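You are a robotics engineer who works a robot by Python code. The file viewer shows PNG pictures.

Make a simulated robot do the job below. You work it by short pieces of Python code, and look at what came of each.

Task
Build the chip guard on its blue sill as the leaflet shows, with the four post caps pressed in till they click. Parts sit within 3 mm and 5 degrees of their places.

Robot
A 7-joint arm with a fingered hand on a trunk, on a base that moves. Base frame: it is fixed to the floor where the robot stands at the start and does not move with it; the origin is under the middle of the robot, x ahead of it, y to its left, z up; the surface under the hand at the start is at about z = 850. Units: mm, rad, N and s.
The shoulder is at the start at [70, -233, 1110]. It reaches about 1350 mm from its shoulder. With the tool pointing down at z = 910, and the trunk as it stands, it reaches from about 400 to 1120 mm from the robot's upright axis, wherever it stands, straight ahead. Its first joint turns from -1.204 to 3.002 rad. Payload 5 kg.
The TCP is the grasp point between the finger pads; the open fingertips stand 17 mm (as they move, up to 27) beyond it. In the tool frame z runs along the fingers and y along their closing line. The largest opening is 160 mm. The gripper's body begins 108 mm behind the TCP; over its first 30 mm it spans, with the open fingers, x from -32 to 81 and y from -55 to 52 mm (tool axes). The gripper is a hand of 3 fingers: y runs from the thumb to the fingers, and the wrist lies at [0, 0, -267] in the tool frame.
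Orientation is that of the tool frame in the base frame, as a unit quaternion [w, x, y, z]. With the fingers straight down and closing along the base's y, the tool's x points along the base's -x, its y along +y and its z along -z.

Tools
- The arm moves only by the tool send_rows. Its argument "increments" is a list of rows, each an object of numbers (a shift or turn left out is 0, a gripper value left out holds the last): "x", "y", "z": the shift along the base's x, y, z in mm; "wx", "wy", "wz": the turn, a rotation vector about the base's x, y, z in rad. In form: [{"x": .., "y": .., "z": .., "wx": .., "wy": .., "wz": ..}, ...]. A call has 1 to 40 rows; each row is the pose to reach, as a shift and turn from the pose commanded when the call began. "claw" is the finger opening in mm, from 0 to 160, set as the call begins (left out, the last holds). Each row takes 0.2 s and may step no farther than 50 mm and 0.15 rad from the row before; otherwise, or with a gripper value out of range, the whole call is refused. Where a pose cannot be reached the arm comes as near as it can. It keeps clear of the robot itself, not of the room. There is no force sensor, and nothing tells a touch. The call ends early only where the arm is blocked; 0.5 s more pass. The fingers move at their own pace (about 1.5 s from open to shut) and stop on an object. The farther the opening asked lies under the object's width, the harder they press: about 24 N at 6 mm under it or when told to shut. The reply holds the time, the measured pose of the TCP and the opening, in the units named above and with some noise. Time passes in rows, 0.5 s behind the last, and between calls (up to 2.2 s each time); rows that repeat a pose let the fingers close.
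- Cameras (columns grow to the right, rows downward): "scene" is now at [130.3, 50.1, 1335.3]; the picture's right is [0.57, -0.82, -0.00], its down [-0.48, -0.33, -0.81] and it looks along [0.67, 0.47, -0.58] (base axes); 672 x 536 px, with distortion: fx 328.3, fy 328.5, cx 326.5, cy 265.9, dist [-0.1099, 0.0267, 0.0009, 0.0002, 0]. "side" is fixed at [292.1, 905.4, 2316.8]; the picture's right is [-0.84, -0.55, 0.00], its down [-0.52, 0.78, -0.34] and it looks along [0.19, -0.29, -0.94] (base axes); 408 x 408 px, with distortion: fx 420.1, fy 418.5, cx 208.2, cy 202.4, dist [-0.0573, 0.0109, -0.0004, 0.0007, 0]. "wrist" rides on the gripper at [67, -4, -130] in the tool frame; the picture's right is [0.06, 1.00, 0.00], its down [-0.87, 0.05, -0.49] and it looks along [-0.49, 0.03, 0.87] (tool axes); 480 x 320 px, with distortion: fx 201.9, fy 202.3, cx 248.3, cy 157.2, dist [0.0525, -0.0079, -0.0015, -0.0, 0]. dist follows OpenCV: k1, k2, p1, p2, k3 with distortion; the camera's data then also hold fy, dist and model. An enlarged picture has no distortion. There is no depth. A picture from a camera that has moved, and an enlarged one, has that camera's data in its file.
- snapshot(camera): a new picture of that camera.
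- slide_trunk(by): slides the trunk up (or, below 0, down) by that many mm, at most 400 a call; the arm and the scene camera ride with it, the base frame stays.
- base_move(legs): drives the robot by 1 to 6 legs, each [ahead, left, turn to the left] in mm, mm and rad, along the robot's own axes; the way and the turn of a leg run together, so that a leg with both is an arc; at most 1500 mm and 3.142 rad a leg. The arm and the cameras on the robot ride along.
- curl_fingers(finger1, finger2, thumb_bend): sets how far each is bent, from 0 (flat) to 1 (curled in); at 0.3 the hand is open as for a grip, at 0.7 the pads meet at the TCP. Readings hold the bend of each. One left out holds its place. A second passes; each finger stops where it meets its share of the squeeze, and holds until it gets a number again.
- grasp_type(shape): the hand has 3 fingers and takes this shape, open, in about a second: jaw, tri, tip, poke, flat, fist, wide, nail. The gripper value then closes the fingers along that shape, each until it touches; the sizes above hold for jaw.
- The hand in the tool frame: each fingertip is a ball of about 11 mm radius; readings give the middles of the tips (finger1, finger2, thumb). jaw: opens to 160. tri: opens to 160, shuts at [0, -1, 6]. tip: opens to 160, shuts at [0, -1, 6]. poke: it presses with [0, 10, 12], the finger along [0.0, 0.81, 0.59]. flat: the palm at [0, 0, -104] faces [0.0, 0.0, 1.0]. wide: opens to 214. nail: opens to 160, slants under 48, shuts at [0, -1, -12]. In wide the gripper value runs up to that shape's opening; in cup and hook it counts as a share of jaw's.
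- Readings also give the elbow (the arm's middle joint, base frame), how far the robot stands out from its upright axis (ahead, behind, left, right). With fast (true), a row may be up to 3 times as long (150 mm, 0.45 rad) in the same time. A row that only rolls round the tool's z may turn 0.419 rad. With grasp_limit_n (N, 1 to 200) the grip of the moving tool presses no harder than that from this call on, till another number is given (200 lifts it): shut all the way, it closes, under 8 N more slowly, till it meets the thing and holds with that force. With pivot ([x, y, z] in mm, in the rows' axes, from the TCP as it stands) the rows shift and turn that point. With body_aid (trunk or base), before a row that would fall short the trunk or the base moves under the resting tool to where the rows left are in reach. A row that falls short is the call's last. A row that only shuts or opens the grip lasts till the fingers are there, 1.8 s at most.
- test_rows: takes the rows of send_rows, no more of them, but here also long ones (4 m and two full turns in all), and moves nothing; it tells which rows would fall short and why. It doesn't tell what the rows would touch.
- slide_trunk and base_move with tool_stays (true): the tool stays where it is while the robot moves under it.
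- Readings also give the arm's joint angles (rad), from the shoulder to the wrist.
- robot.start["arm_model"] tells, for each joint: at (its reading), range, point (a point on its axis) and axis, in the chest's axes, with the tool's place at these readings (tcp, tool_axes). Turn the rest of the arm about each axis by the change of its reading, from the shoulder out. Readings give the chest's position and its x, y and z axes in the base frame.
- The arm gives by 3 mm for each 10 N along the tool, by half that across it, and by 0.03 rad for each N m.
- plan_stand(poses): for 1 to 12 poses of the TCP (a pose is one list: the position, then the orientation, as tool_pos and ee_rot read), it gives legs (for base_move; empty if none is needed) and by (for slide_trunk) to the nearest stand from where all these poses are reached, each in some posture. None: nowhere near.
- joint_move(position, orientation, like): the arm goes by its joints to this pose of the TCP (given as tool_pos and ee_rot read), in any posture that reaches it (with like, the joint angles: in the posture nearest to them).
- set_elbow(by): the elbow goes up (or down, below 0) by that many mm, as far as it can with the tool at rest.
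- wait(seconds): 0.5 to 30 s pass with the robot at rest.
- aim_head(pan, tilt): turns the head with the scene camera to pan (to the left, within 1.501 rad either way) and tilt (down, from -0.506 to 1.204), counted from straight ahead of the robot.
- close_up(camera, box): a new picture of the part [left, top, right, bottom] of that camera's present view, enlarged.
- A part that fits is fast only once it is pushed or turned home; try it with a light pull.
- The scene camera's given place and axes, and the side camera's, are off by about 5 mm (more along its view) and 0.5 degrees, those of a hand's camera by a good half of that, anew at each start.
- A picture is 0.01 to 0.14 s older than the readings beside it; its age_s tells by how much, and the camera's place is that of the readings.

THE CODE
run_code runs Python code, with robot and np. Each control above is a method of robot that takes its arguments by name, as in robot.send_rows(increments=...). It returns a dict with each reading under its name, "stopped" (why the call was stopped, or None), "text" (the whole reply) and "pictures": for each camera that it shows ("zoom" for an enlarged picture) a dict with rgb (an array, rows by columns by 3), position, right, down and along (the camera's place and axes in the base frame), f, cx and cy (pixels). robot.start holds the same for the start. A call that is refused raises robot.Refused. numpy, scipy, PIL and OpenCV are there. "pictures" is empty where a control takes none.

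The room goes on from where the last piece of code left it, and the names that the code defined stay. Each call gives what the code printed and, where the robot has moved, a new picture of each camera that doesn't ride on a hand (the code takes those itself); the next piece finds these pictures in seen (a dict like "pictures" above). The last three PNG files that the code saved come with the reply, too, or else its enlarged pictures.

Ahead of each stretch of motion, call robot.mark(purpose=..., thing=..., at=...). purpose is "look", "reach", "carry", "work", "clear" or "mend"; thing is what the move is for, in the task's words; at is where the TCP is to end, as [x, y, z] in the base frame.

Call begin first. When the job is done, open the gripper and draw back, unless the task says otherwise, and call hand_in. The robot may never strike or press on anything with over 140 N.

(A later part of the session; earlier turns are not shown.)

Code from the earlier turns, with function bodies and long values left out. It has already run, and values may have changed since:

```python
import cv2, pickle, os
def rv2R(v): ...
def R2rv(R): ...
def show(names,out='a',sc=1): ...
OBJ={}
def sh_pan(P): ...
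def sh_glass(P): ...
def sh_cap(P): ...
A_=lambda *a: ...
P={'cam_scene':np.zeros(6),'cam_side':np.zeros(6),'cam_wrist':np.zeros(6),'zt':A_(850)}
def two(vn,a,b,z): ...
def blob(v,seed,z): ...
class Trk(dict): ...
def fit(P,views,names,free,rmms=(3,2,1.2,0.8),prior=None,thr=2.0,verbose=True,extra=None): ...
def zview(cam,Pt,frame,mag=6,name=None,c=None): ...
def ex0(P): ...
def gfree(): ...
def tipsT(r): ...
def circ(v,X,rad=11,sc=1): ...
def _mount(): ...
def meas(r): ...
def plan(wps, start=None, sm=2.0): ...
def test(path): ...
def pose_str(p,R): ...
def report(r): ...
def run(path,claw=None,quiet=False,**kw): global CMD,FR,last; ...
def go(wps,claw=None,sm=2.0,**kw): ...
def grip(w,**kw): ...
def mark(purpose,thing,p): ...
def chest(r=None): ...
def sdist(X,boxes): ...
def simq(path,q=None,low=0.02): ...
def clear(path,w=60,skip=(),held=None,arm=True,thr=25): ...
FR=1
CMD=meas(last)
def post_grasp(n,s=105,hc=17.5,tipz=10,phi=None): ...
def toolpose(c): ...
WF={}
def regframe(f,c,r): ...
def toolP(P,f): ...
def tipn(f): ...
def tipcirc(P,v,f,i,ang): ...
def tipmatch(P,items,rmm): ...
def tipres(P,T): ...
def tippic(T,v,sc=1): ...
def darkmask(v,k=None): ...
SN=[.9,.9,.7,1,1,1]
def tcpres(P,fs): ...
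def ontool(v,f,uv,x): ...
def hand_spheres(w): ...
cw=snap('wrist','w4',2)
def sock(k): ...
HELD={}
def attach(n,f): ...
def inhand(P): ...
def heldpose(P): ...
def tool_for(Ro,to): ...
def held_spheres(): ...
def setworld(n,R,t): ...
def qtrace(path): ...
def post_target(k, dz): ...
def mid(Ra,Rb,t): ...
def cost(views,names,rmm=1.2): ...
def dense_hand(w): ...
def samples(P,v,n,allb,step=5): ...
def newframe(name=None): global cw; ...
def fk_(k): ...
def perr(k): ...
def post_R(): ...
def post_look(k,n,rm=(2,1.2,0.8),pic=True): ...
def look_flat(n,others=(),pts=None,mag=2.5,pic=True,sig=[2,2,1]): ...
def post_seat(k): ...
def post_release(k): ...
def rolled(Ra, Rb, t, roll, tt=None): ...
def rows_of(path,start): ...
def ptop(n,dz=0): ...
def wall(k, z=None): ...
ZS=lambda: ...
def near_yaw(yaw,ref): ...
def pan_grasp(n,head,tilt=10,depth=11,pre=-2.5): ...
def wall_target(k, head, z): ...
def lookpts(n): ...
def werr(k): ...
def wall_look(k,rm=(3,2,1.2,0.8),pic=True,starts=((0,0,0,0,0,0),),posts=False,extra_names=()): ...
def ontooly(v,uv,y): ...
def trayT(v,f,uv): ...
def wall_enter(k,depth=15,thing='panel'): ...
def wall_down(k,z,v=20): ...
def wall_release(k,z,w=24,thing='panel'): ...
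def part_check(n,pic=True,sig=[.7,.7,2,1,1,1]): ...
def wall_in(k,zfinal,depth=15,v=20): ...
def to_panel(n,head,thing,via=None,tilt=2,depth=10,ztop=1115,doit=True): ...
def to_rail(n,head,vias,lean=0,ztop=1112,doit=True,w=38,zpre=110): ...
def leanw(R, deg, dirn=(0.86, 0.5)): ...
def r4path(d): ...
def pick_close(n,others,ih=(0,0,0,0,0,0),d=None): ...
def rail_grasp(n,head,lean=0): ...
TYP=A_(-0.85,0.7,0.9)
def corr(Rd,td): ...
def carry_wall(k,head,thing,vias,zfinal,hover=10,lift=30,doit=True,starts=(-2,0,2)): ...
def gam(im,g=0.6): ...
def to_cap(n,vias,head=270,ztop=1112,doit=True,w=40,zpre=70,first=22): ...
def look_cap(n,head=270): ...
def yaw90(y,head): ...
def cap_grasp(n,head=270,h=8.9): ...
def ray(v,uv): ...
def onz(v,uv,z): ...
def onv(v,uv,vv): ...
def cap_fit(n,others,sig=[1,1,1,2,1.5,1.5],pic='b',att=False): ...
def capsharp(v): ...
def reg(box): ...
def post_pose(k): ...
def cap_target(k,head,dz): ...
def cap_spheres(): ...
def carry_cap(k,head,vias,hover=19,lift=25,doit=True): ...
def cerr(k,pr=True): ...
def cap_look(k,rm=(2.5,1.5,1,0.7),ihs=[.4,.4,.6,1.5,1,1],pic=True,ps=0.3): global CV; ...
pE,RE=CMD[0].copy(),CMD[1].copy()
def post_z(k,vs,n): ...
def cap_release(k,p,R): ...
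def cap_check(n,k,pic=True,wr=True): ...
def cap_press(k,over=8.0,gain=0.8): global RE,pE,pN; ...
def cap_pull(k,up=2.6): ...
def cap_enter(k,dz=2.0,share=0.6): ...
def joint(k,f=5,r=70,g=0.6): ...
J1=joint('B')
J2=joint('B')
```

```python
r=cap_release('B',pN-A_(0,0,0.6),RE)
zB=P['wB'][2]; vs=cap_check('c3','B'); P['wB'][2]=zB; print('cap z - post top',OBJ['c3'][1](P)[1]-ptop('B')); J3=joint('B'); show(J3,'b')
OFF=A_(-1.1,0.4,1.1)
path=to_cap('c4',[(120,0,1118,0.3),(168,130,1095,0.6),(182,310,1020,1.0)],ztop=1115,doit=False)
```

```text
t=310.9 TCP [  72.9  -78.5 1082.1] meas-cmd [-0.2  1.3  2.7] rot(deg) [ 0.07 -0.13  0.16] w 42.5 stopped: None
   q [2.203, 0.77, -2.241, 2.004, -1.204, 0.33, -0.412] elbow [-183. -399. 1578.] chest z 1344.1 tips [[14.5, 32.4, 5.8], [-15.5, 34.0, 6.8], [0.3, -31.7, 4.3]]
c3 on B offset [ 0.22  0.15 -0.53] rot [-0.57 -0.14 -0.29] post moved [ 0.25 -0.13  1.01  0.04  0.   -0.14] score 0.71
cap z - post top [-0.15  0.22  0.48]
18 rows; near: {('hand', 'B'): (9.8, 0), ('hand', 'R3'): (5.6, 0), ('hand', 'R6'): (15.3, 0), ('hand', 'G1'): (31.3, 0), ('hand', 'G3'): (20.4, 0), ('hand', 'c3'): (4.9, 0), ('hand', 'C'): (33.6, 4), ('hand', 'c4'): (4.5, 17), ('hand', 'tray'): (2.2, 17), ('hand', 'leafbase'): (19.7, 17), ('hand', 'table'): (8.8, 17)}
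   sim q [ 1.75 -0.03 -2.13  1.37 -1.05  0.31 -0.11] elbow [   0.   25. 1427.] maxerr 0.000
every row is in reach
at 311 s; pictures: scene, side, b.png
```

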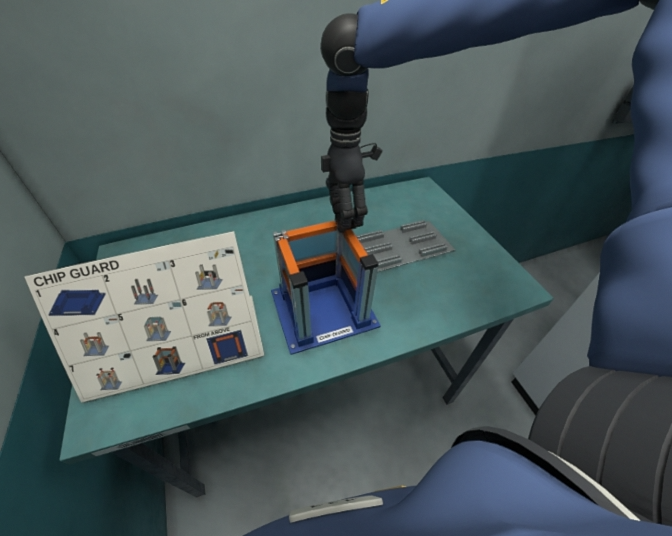

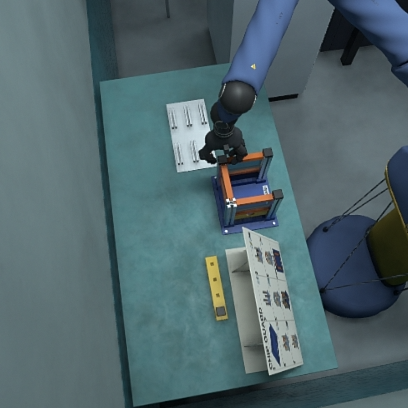

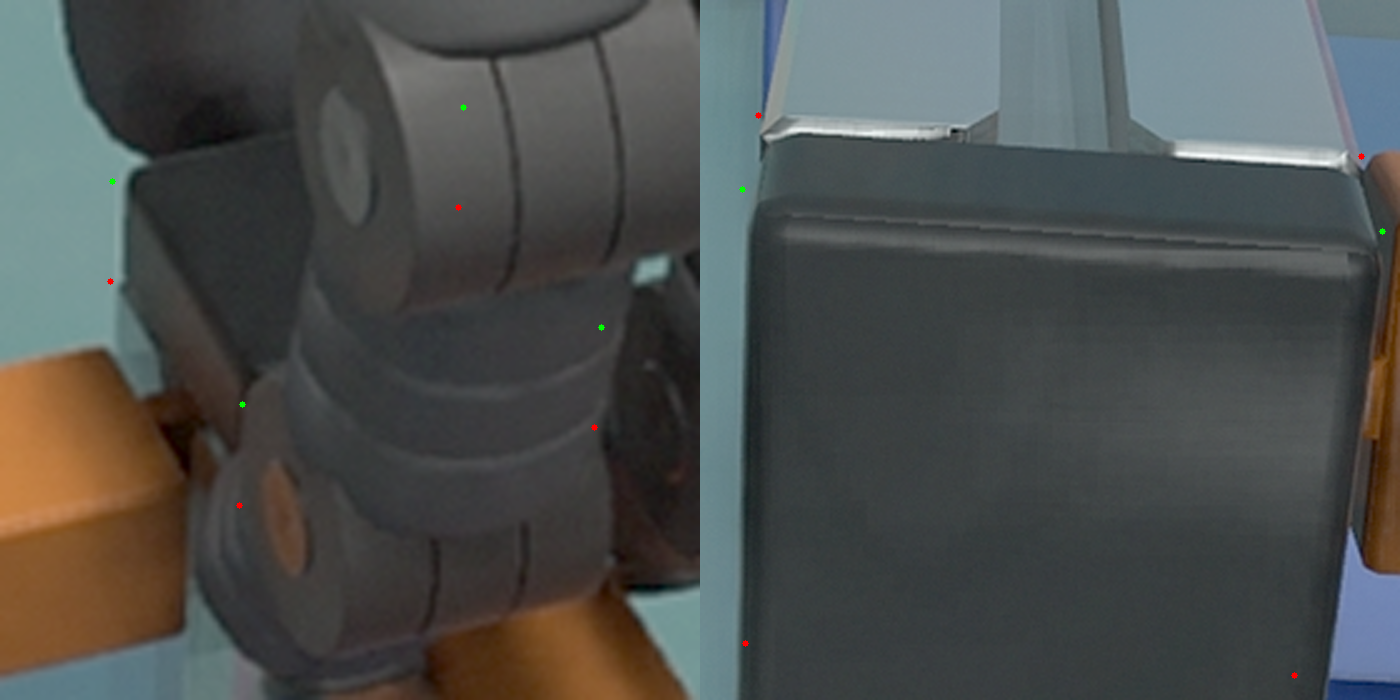

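```python
path=to_cap('c4',[(120,0,1118,0.3),(168,130,1095,0.6),(182,310,1020,1.0)],ztop=1115)
def scene_joints(ks='DABC',f=5,r=55):
    vs=[zview('scene',[-10,0,960],FR,4)]+[zview('scene',ptop(k),FR,6) for k in ks]
    fit(P,vs,['sill','A','B','C','D','R1','R3','R6'],{fk_('scene'):SN},rmms=(2,1),verbose=False); out=[]
    for k,v in zip(ks,vs[1:]):
        t=ptop(k); u=np.round(v.proj(P,t+A_(0,0,3))[0]).astype(int); H,W=v.rgb.shape[:2]; rr=int(r*(1.35 if k in'AD' else 1)); x=int(np.clip(u[0],rr,W-rr)); y=int(np.clip(u[1],rr,H-rr)); s=f*r/rr
        im=cv2.resize(gam(v.rgb,0.6)[y-rr:y+rr,x-rr:x+rr],(2*r*f,2*r*f),interpolation=cv2.INTER_CUBIC); R,_=post_pose(k)
        for c_ in[(-15,-15),(-15,15),(15,15),(15,-15)]:
            for dz in(0,10):
                q=(v.proj(P,t+R@A_(c_[0],c_[1],dz))[0]-[x-rr,y-rr]+.5)*s-.5; cv2.circle(im,(int(q[0]),int(q[1])),3,(255,0,0) if dz==0 else (0,255,0),-1)
        out.append(im)
    return out,vs
o,vs=scene_joints('DAB'); show(o,'b')
```

```text
18 rows; near: {('hand', 'B'): (9.8, 0), ('hand', 'R3'): (5.6, 0), ('hand', 'R6'): (15.3, 0), ('hand', 'G1'): (31.3, 0), ('hand', 'G3'): (20.4, 0), ('hand', 'c3'): (4.9, 0), ('hand', 'C'): (33.6, 4), ('hand', 'c4'): (4.5, 17), ('hand', 'tray'): (2.2, 17), ('hand', 'leafbase'): (19.7, 17), ('hand', 'table'): (8.8, 17)}
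   sim q [ 1.75 -0.03 -2.13  1.37 -1.05  0.31 -0.11] elbow [   0.   25. 1427.] maxerr 0.000
every row is in reach
t=315.0 TCP [152.9 378.4 878.4] meas-cmd [-0.5 -0.2  0.1] rot(deg) [-0.08  0.14  0.2 ] w 39.5 stopped: None
   q [1.758, -0.026, -2.119, 1.395, -1.056, 0.295, -0.105] elbow [  -1.   25. 1430.] chest z 1345.4 tips [[15.0, 31.0, 6.5], [-15.1, 29.3, 6.9], [0.3, -31.7, 4.3]]
n 422 med 0.31
  fr_wrist_123 [-0.35  0.92 -1.4   1.12  0.36 -0.13] +- [0.3  0.33 0.38 1.85 1.84 1.66]
  c4 [152.76 379.63   0.51] +- [0.12 0.17 0.14]
moved [0.03 0.62 0.02] tool-cmd [-0.27  0.14  1.46] [0.11 0.1  0.29] score 0.88
tool - grasp [ 0.8  -0.88  0.36] rot [0.11 0.1  0.27]
at 315 s; pictures: scene, side, a.png, b.png
```

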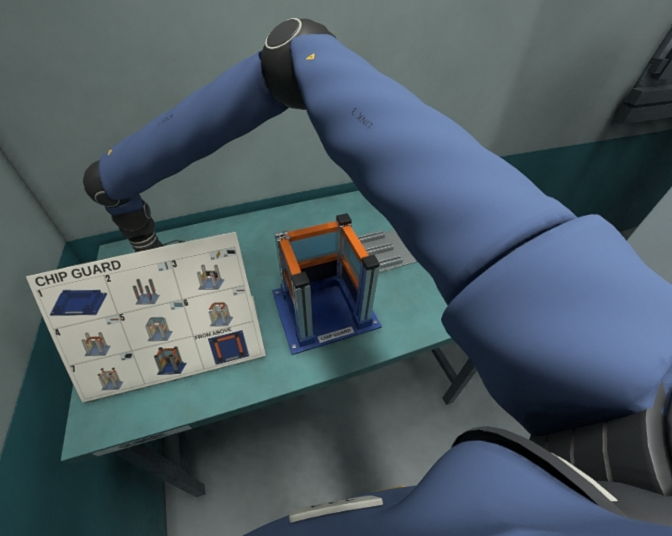

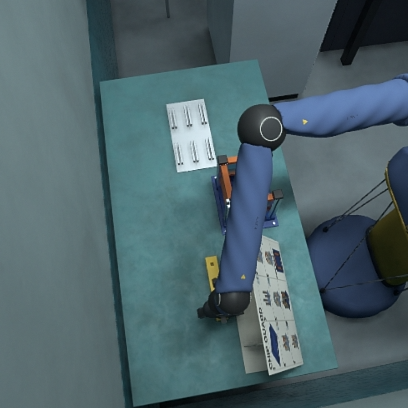

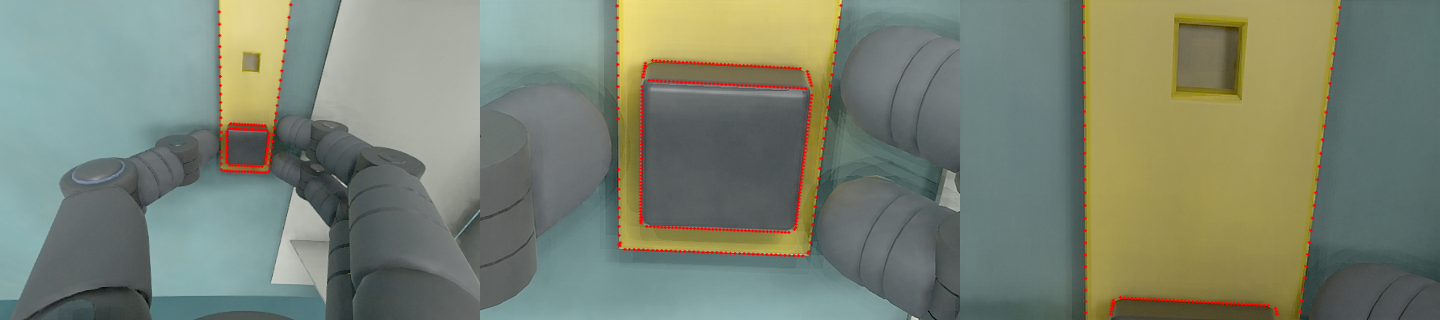

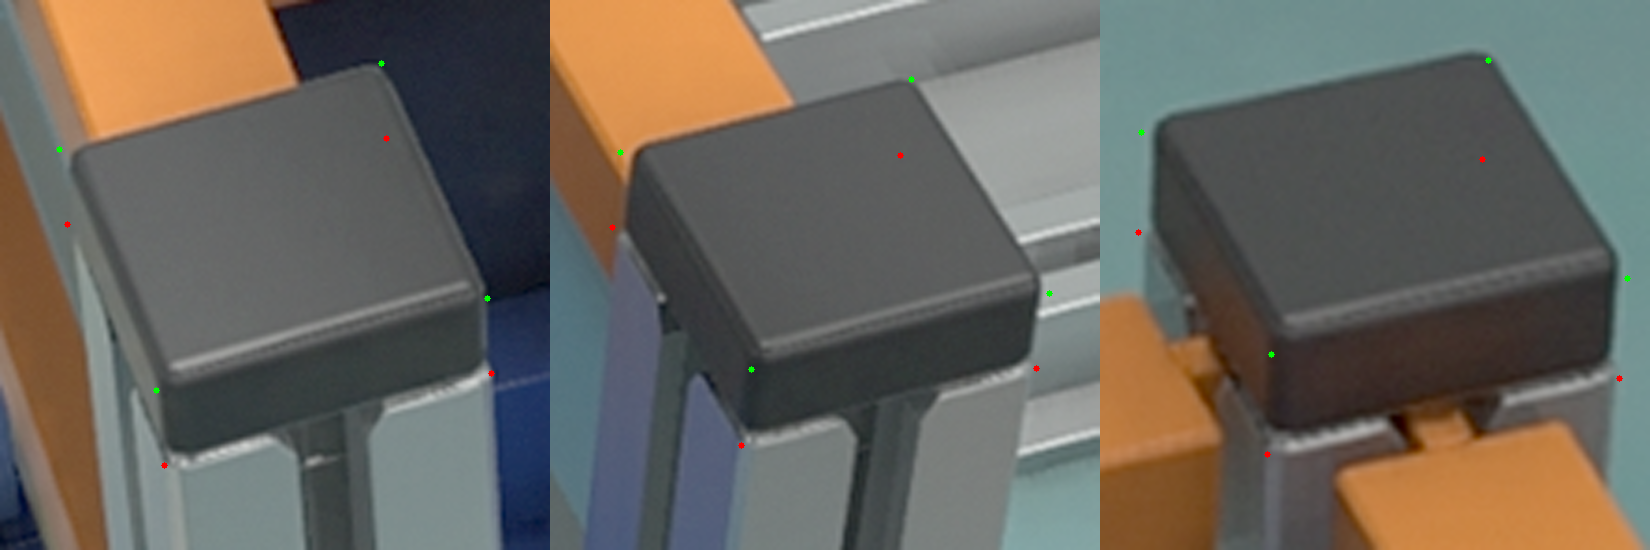

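```python
tg=(CMD[0]+A_(-0.5,0.65,-0.25),CMD[1])
r=run([tg]*3,0,grasp_limit_n=8)
vs=cap_fit('c4',['tray'],sig=[1,1,0.4,0.5,0.3,1.5],att=True)
print('tool',toolP(P,FR)[0])
path=carry_cap('C',270,[(178,335,-110,0.2),(170,165,0,0.5),(125,88,22,0.8)],hover=17,doit=False)
```

```text
t=316.4 TCP [152.3 379.8 879.8] meas-cmd [-0.7  0.6  1.8] rot(deg) [0.03 0.18 0.2 ] w 28.5 stopped: None
   q [1.759, -0.024, -2.117, 1.395, -1.058, 0.295, -0.105] elbow [  -1.   25. 1430.] chest z 1345.4 tips [[15.9, 23.6, 6.1], [-14.9, 23.1, 6.1], [0.0, -25.4, 3.3]]
n 181 med 0.51
  ih [-0.73 -0.    0.08 -0.04  0.13  0.54] +- [0.18 0.12 0.34 0.48 0.29 0.49]
score 0.81 top centre in tool [-0.47 -0.46  4.1 ] up in tool (deg) [-0.18  1.25] tips [[15.9, 23.6, 6.1], [-14.9, 23.1, 6.1], [0.0, -25.4, 3.3]] w 28.5
tool [152.39 379.88 879.05]
19 rows; near: {('hand', 'leafbase'): (24.0, 0), ('hand', 'tray'): (-2.4, 0), ('hand', 'table'): (9.3, 0), ('held', 'tray'): (-11.5, 1), ('held', 'table'): (0.5, 0), ('hand', 'C'): (14.7, 18), ('held', 'C'): (3.1, 18), ('hand', 'R1'): (16.6, 18), ('hand', 'R6'): (20.9, 18), ('held', 'R1'): (7.5, 18), ('held', 'R6'): (7.3, 18), ('held', 'G1'): (21.7, 18), ('held', 'G2'): (22.0, 18), ('hand', 'G2'): (34.0, 18)}
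   sim q [ 2.13  0.56 -2.11  1.98 -1.18  0.37 -0.19] elbow [-110. -296. 1591.] maxerr 0.000
every row is in reach
at 316 s; pictures: scene, side, b.png
```

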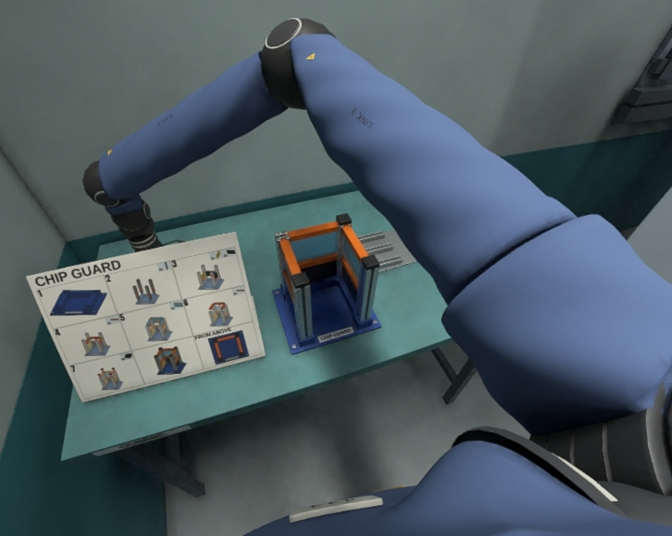

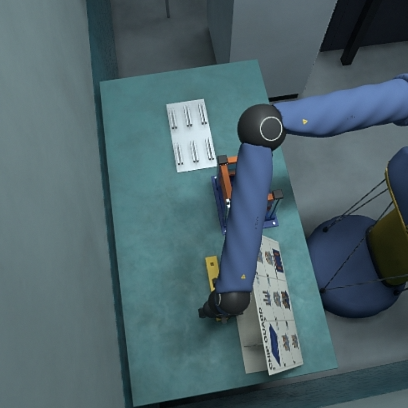

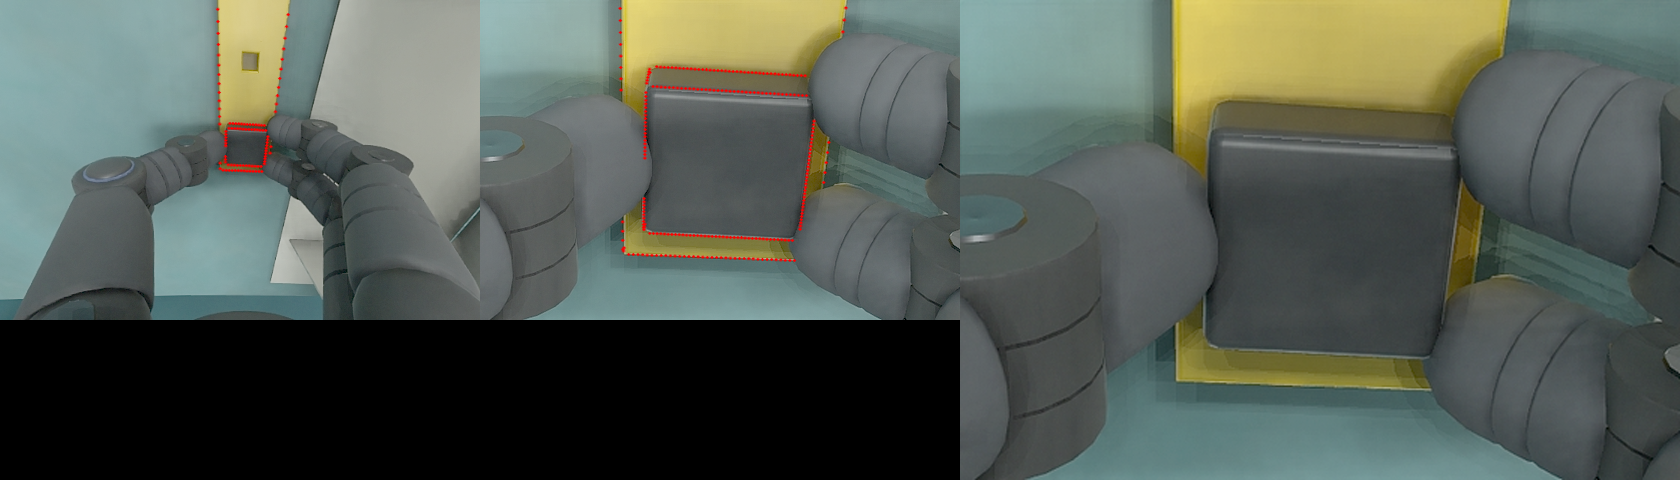

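```python
path=carry_cap('C',270,[(178,335,-110,0.2),(170,165,0,0.5),(125,88,22,0.8)],hover=17)
vs=cap_look('C',ihs=[.4,.4,.6,1.2,0.6,1]); print('world offset',heldpose(P)[1]-ptop('C'))
```

```text
19 rows; near: {('hand', 'leafbase'): (24.0, 0), ('hand', 'tray'): (-2.4, 0), ('hand', 'table'): (9.3, 0), ('held', 'tray'): (-11.5, 1), ('held', 'table'): (0.5, 0), ('hand', 'C'): (14.7, 18), ('held', 'C'): (3.1, 18), ('hand', 'R1'): (16.6, 18), ('hand', 'R6'): (20.9, 18), ('held', 'R1'): (7.5, 18), ('held', 'R6'): (7.3, 18), ('held', 'G1'): (21.7, 18), ('held', 'G2'): (22.0, 18), ('hand', 'G2'): (34.0, 18)}
   sim q [ 2.13  0.56 -2.11  1.98 -1.18  0.37 -0.19] elbow [-110. -296. 1591.] maxerr 0.000
every row is in reach
t=320.6 TCP [  69.2   68.5 1098.1] meas-cmd [-2.  -1.2  0.6] rot(deg) [ 0.18  0.07 -0.08] w 28.3 stopped: None
   q [2.145, 0.553, -2.114, 1.986, -1.178, 0.374, -0.175] elbow [-117. -295. 1599.] chest z 1344.6 tips [[15.9, 23.6, 6.1], [-14.9, 23.1, 6.1], [0.0, -25.4, 3.3]]
n 3529 med 0.57
  ih [-0.84 -0.13  0.49 -0.01  0.63  0.76] +- [0.16 0.12 0.35 1.   0.51 0.5 ]
  fr_wrist_125 [ 0.41  0.01  0.25  0.76 -0.5  -0.88] +- [0.22 0.24 0.34 1.15 1.06 1.1 ]
  fr_scene_125 [-0.57  0.19  0.19 -0.39 -0.56  0.04] +- [0.32 0.4  0.24 0.52 0.42 0.39]
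cap underside vs post top [-1.34  1.23 15.93] peg tip [-1.38  1.27  5.93] rot [-0.26  0.19 -0.09]
tool-cmd [-2.15 -0.73  0.24] score 0.78 cap top in tool [-0.6  -0.59  4.51]
world offset [-1.22 -1.31 15.93]
at 321 s; pictures: scene, side, a.png, b.png
```

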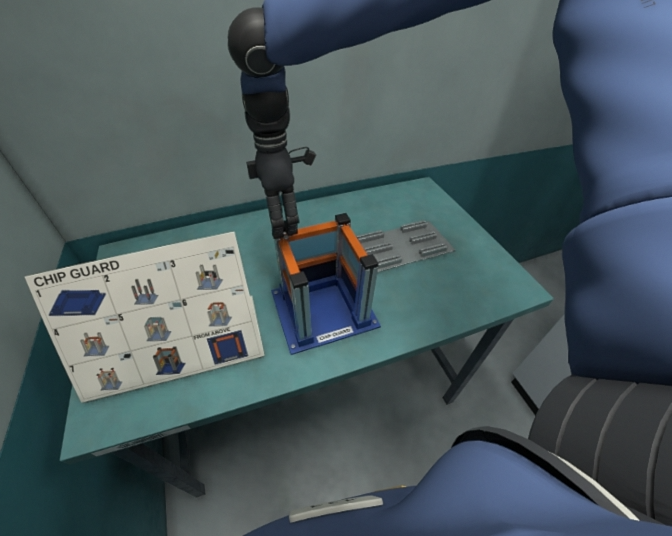

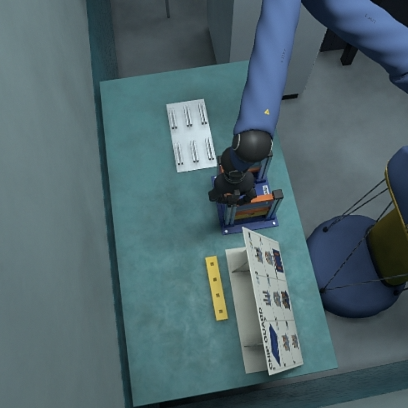

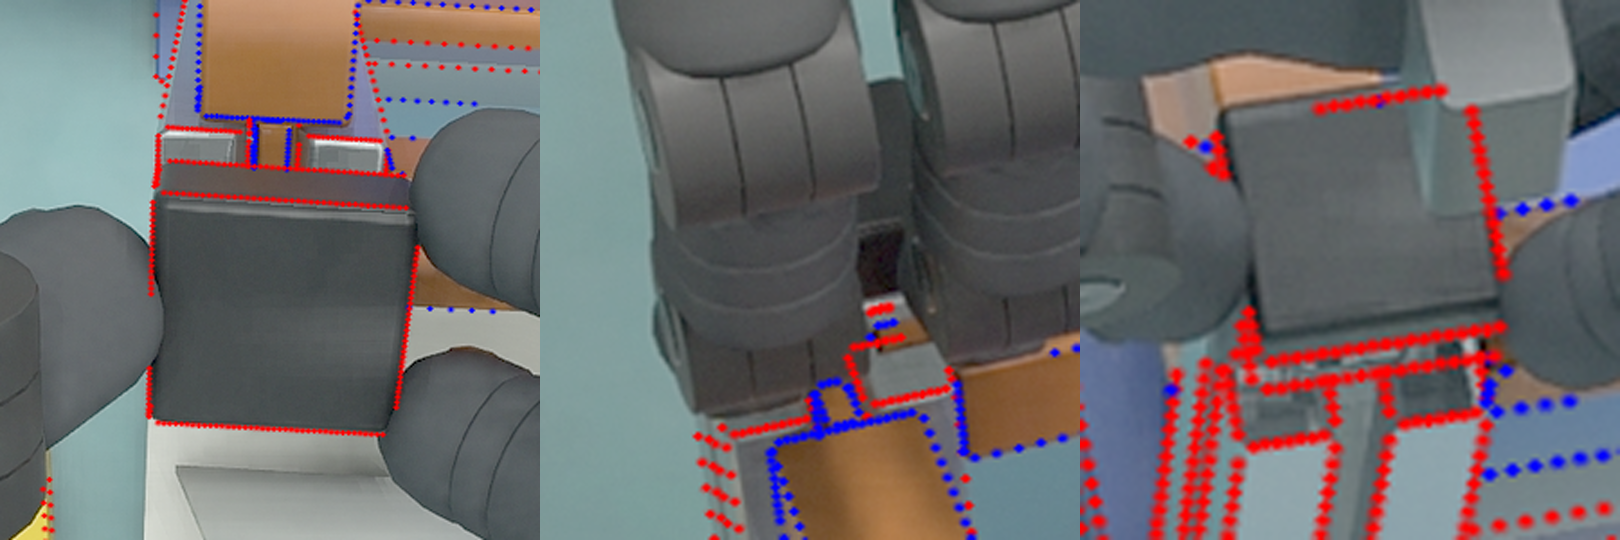

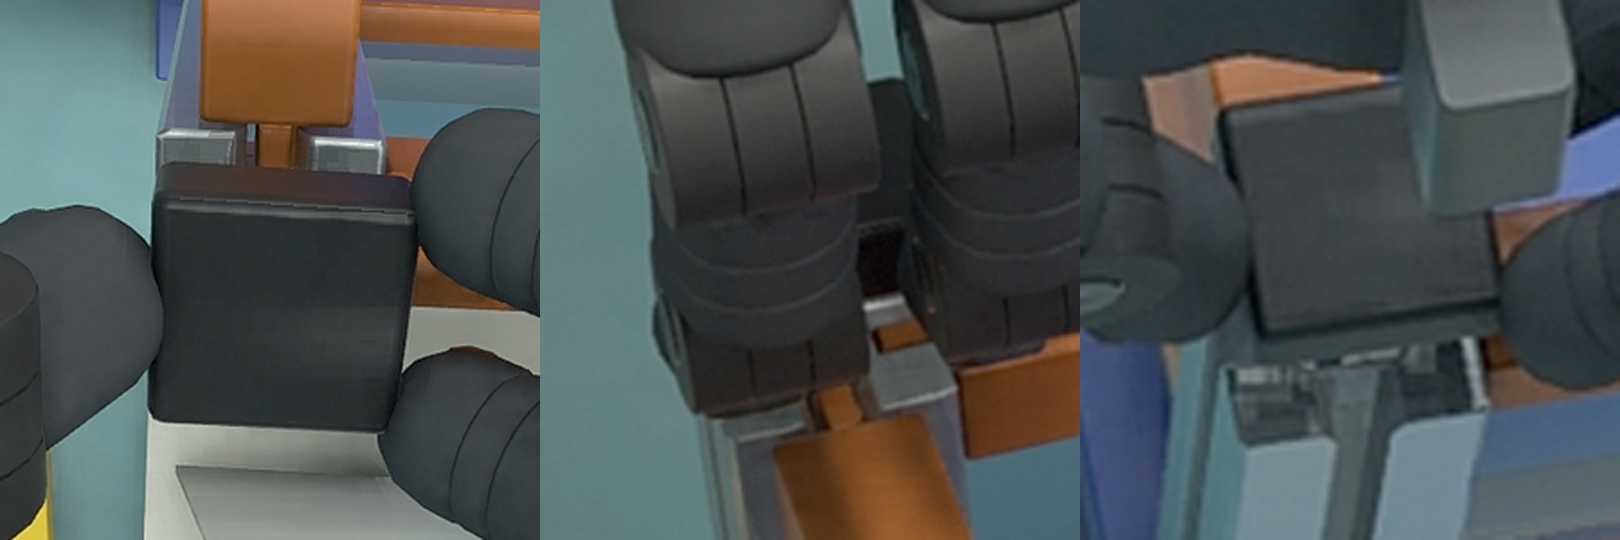

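```python
r=cap_enter('C',2.8,share=0.55); vs=cap_look('C',ihs=[.5,.5,1.5,1.5,0.7,1]); print('world offset',heldpose(P)[1]-ptop('C'))
```

```text
t=322.0 TCP [  71.4   70.1 1085.4] meas-cmd [-0.3 -0.1  1.3] rot(deg) [0.16 0.21 0.09] w 28.5 stopped: None
   q [2.124, 0.55, -2.117, 1.983, -1.171, 0.356, -0.175] elbow [-110. -296. 1586.] chest z 1344.6 tips [[15.9, 23.6, 6.1], [-14.9, 23.1, 6.1], [0.0, -25.4, 3.3]]
n 3439 med 0.6
  ih [-1.04 -0.1   0.87 -0.14  0.93  0.76] +- [0.18 0.12 0.41 1.1  0.54 0.51]
  fr_wrist_126 [-0.19  1.27 -0.5   0.37 -0.25  0.36] +- [0.21 0.23 0.33 1.12 1.06 1.05]
  fr_scene_126 [-0.43  0.32 -0.22 -0.51 -0.31  1.08] +- [0.33 0.41 0.25 0.52 0.43 0.42]
cap underside vs post top [ 0.27 -0.41  2.7 ] peg tip [ 0.17 -0.36 -7.3 ] rot [-0.57  0.3  -0.11]
tool-cmd [-0.94  0.2   0.78] score 0.82 cap top in tool [-0.81 -0.56  4.89]
world offset [0.42 0.27 2.7 ]
at 322 s; pictures: scene, side, a.png, b.png
```

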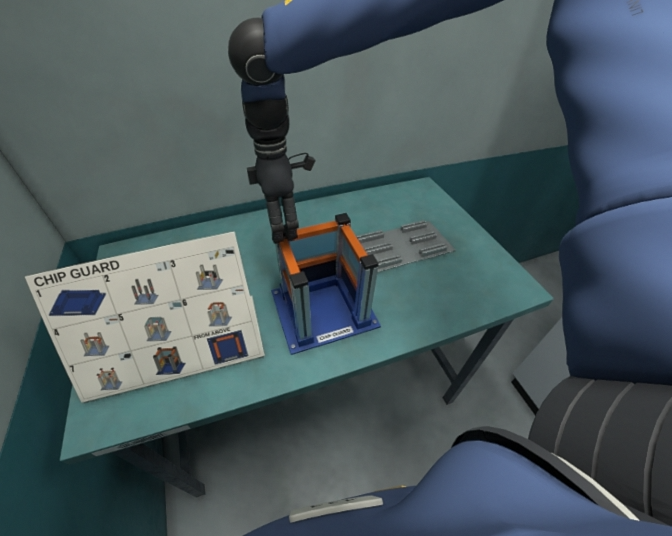

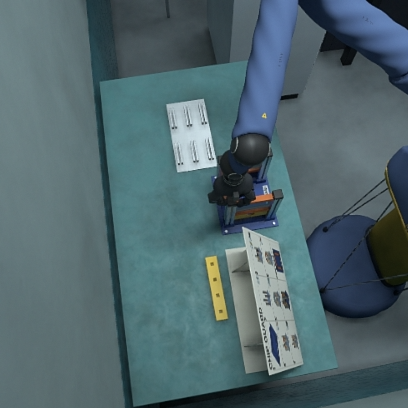

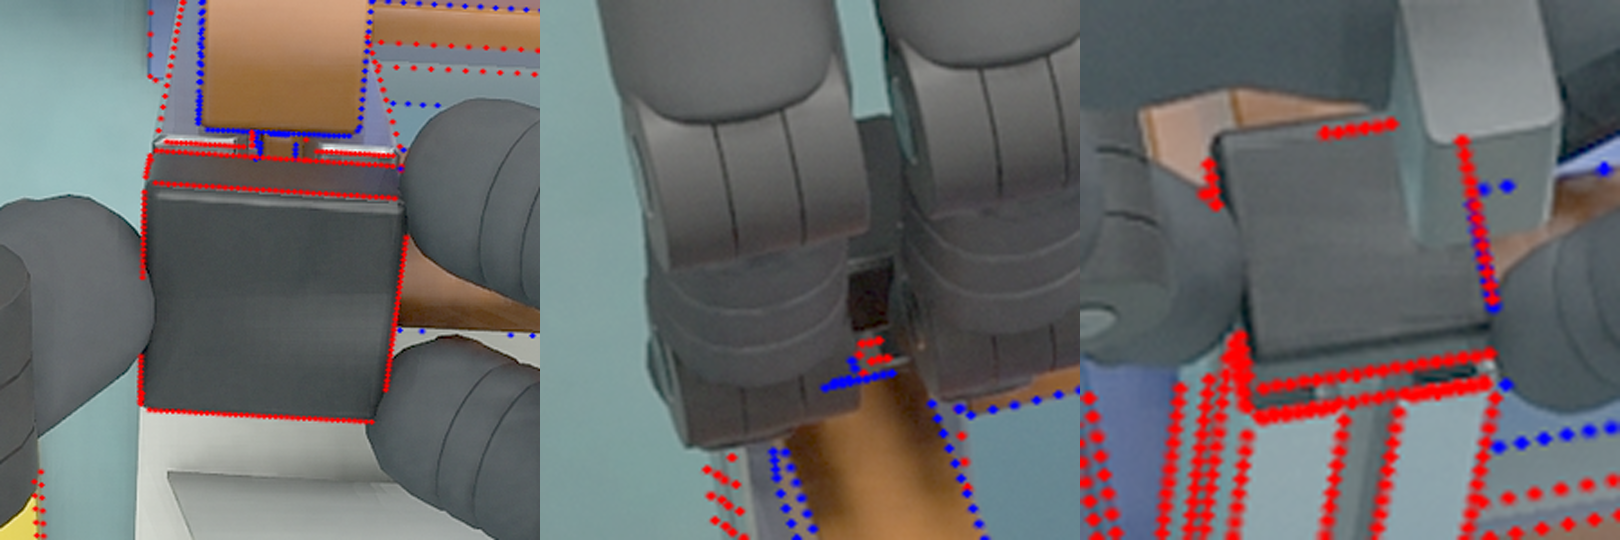

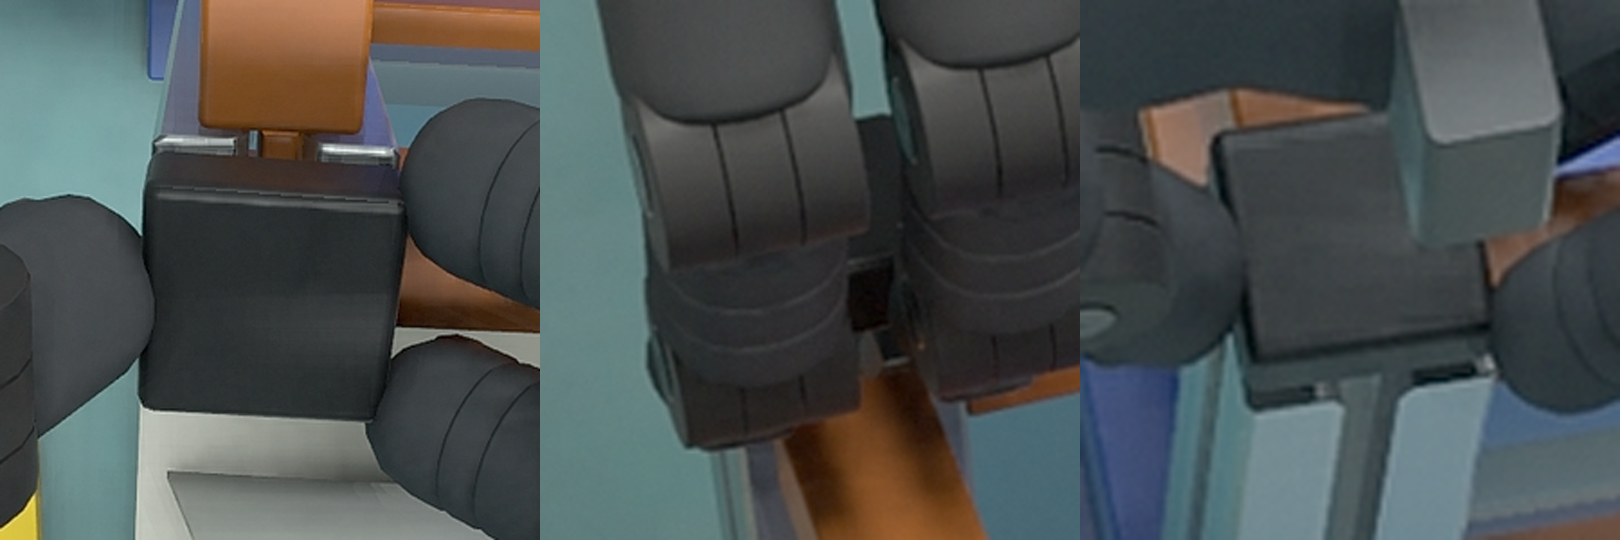

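```python
r=cap_press('C',9.0,gain=0.5)
vs=cap_look('C',rm=(3,2,1.2,0.7),ihs=[.5,.8,3,1.5,1,1],pic=True); print('world offset',heldpose(P)[1]-ptop('C')); J1=joint('C')
def side_joint(k):
    v=zview('side',ptop(k),FR,6); u=np.round(v.proj(P,ptop(k))[0]).astype(int); return cv2.resize(gam(v.rgb)[u[1]-50:u[1]+50,u[0]-50:u[0]+50],(700,700),interpolation=cv2.INTER_CUBIC)
S1=side_joint('C'); show([S1,J1[1]],'c')
```

```text
t=323.4 TCP [  70.2   70.4 1081.6] meas-cmd [-1.3  0.4  9.2] rot(deg) [0.18 0.72 0.05] w 27.7 stopped: None
   q [2.115, 0.546, -2.117, 1.972, -1.171, 0.36, -0.18] elbow [-109. -291. 1586.] chest z 1345.0 tips [[14.8, 22.3, 4.9], [-15.0, 22.1, 5.4], [-0.3, -23.6, 3.8]]
n 3414 med 0.53
  ih [-1.13 -0.61  0.17 -0.11  1.4   0.74] +- [0.2  0.13 0.44 1.11 0.66 0.52]
  fr_wrist_127 [ 0.17  0.18  0.17  0.16 -0.42 -0.26] +- [0.19 0.22 0.34 1.1  1.02 1.04]
  fr_scene_127 [-0.48  0.35  0.15 -0.45 -0.43  0.41] +- [0.32 0.4  0.25 0.52 0.42 0.41]
cap underside vs post top [ 1.41 -0.45  0.11] peg tip [ 1.24 -0.3  -9.88] rot [-1.01  0.87  0.  ]
tool-cmd [-1.08  1.45  9.21] score 0.78 cap top in tool [-0.9  -1.07  4.19]
world offset [0.46 1.41 0.11]
at 324 s; pictures: scene, side, a.png, b.png, c.png
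```

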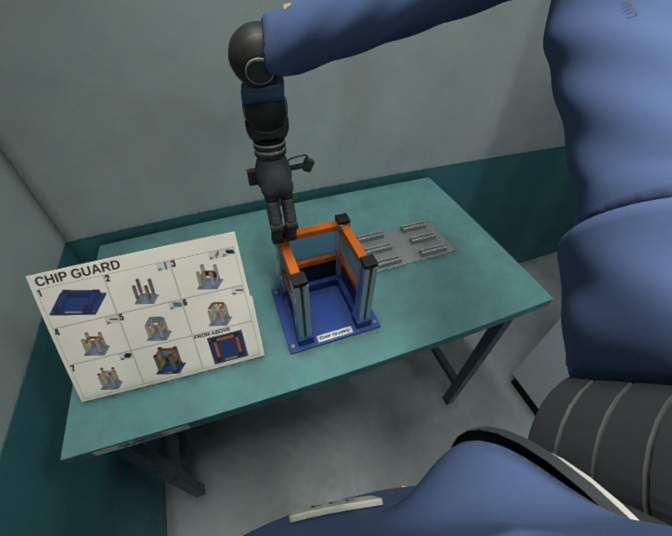

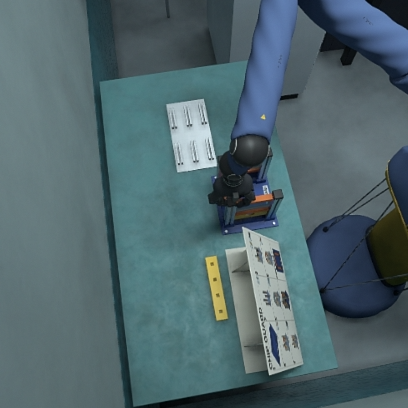

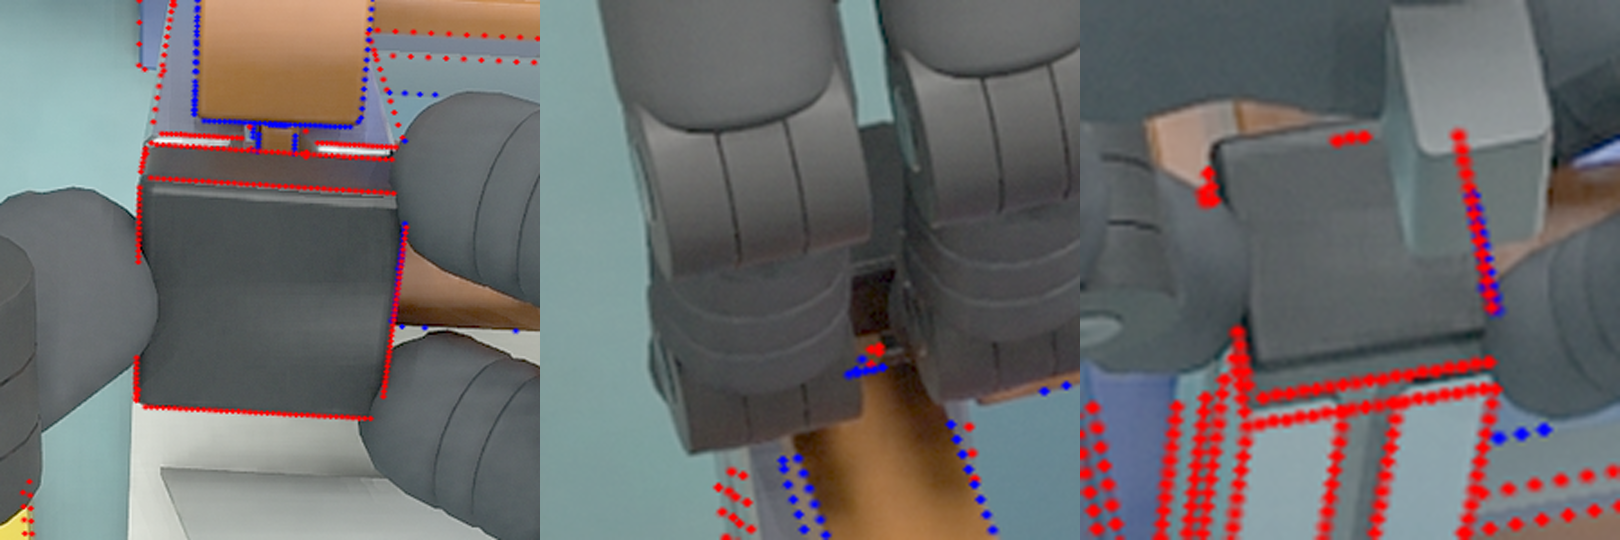

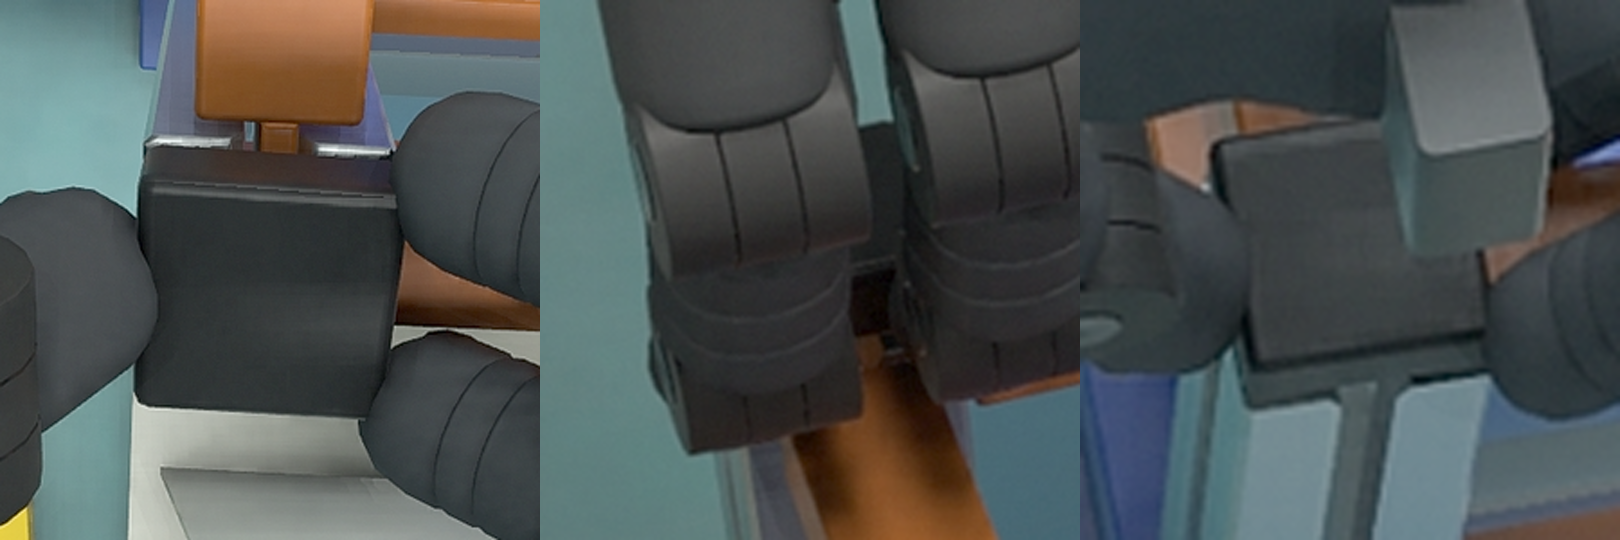

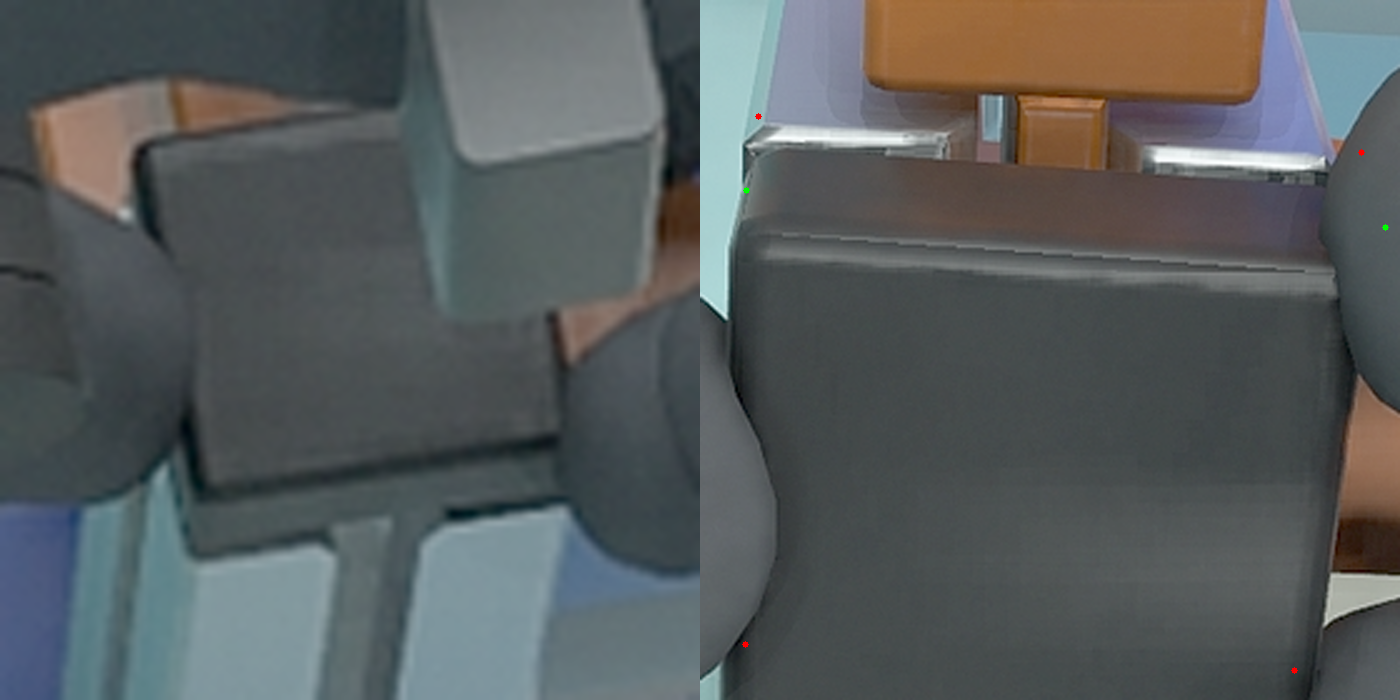

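```python
r=cap_pull('C',3.0)
vs=cap_look('C',rm=(3,2,1.2,0.7),ihs=[.5,.8,3,1,0.5,1],pic=False); J2=joint('C'); S2=side_joint('C'); show([S1,J1[1]],'a'); show([S2,J2[1]],'b')
```

```text
t=324.5 TCP [  68.9   71.5 1084.4] meas-cmd [-2.6  1.5 -0. ] rot(deg) [-0.05  0.12 -0.06] w 28.4 stopped: None
   q [2.128, 0.546, -2.121, 1.986, -1.166, 0.353, -0.169] elbow [-112. -292. 1590.] chest z 1344.3 tips [[15.8, 23.0, 5.6], [-15.0, 22.1, 5.4], [-0.3, -23.6, 3.8]]
n 3422 med 0.52
  ih [-0.98 -0.27  0.15 -0.15  1.49  0.91] +- [0.18 0.13 0.4  0.85 0.43 0.49]
  fr_wrist_128 [-1.15  1.03  0.45  0.38  0.22  0.29] +- [0.22 0.22 0.31 1.12 1.12 1.04]
  fr_scene_128 [-0.31  0.16  0.17 -0.27 -0.28  0.09] +- [0.32 0.4  0.25 0.52 0.42 0.41]
cap underside vs post top [1.25 0.22 3.02] peg tip [ 1.05  0.24 -6.98] rot [-1.15  0.1  -0.12]
tool-cmd [-1.6   1.47  0.08] score 0.81 cap top in tool [-0.76 -0.72  4.17]
at 325 s; pictures: scene, side, a.png, b.png
```

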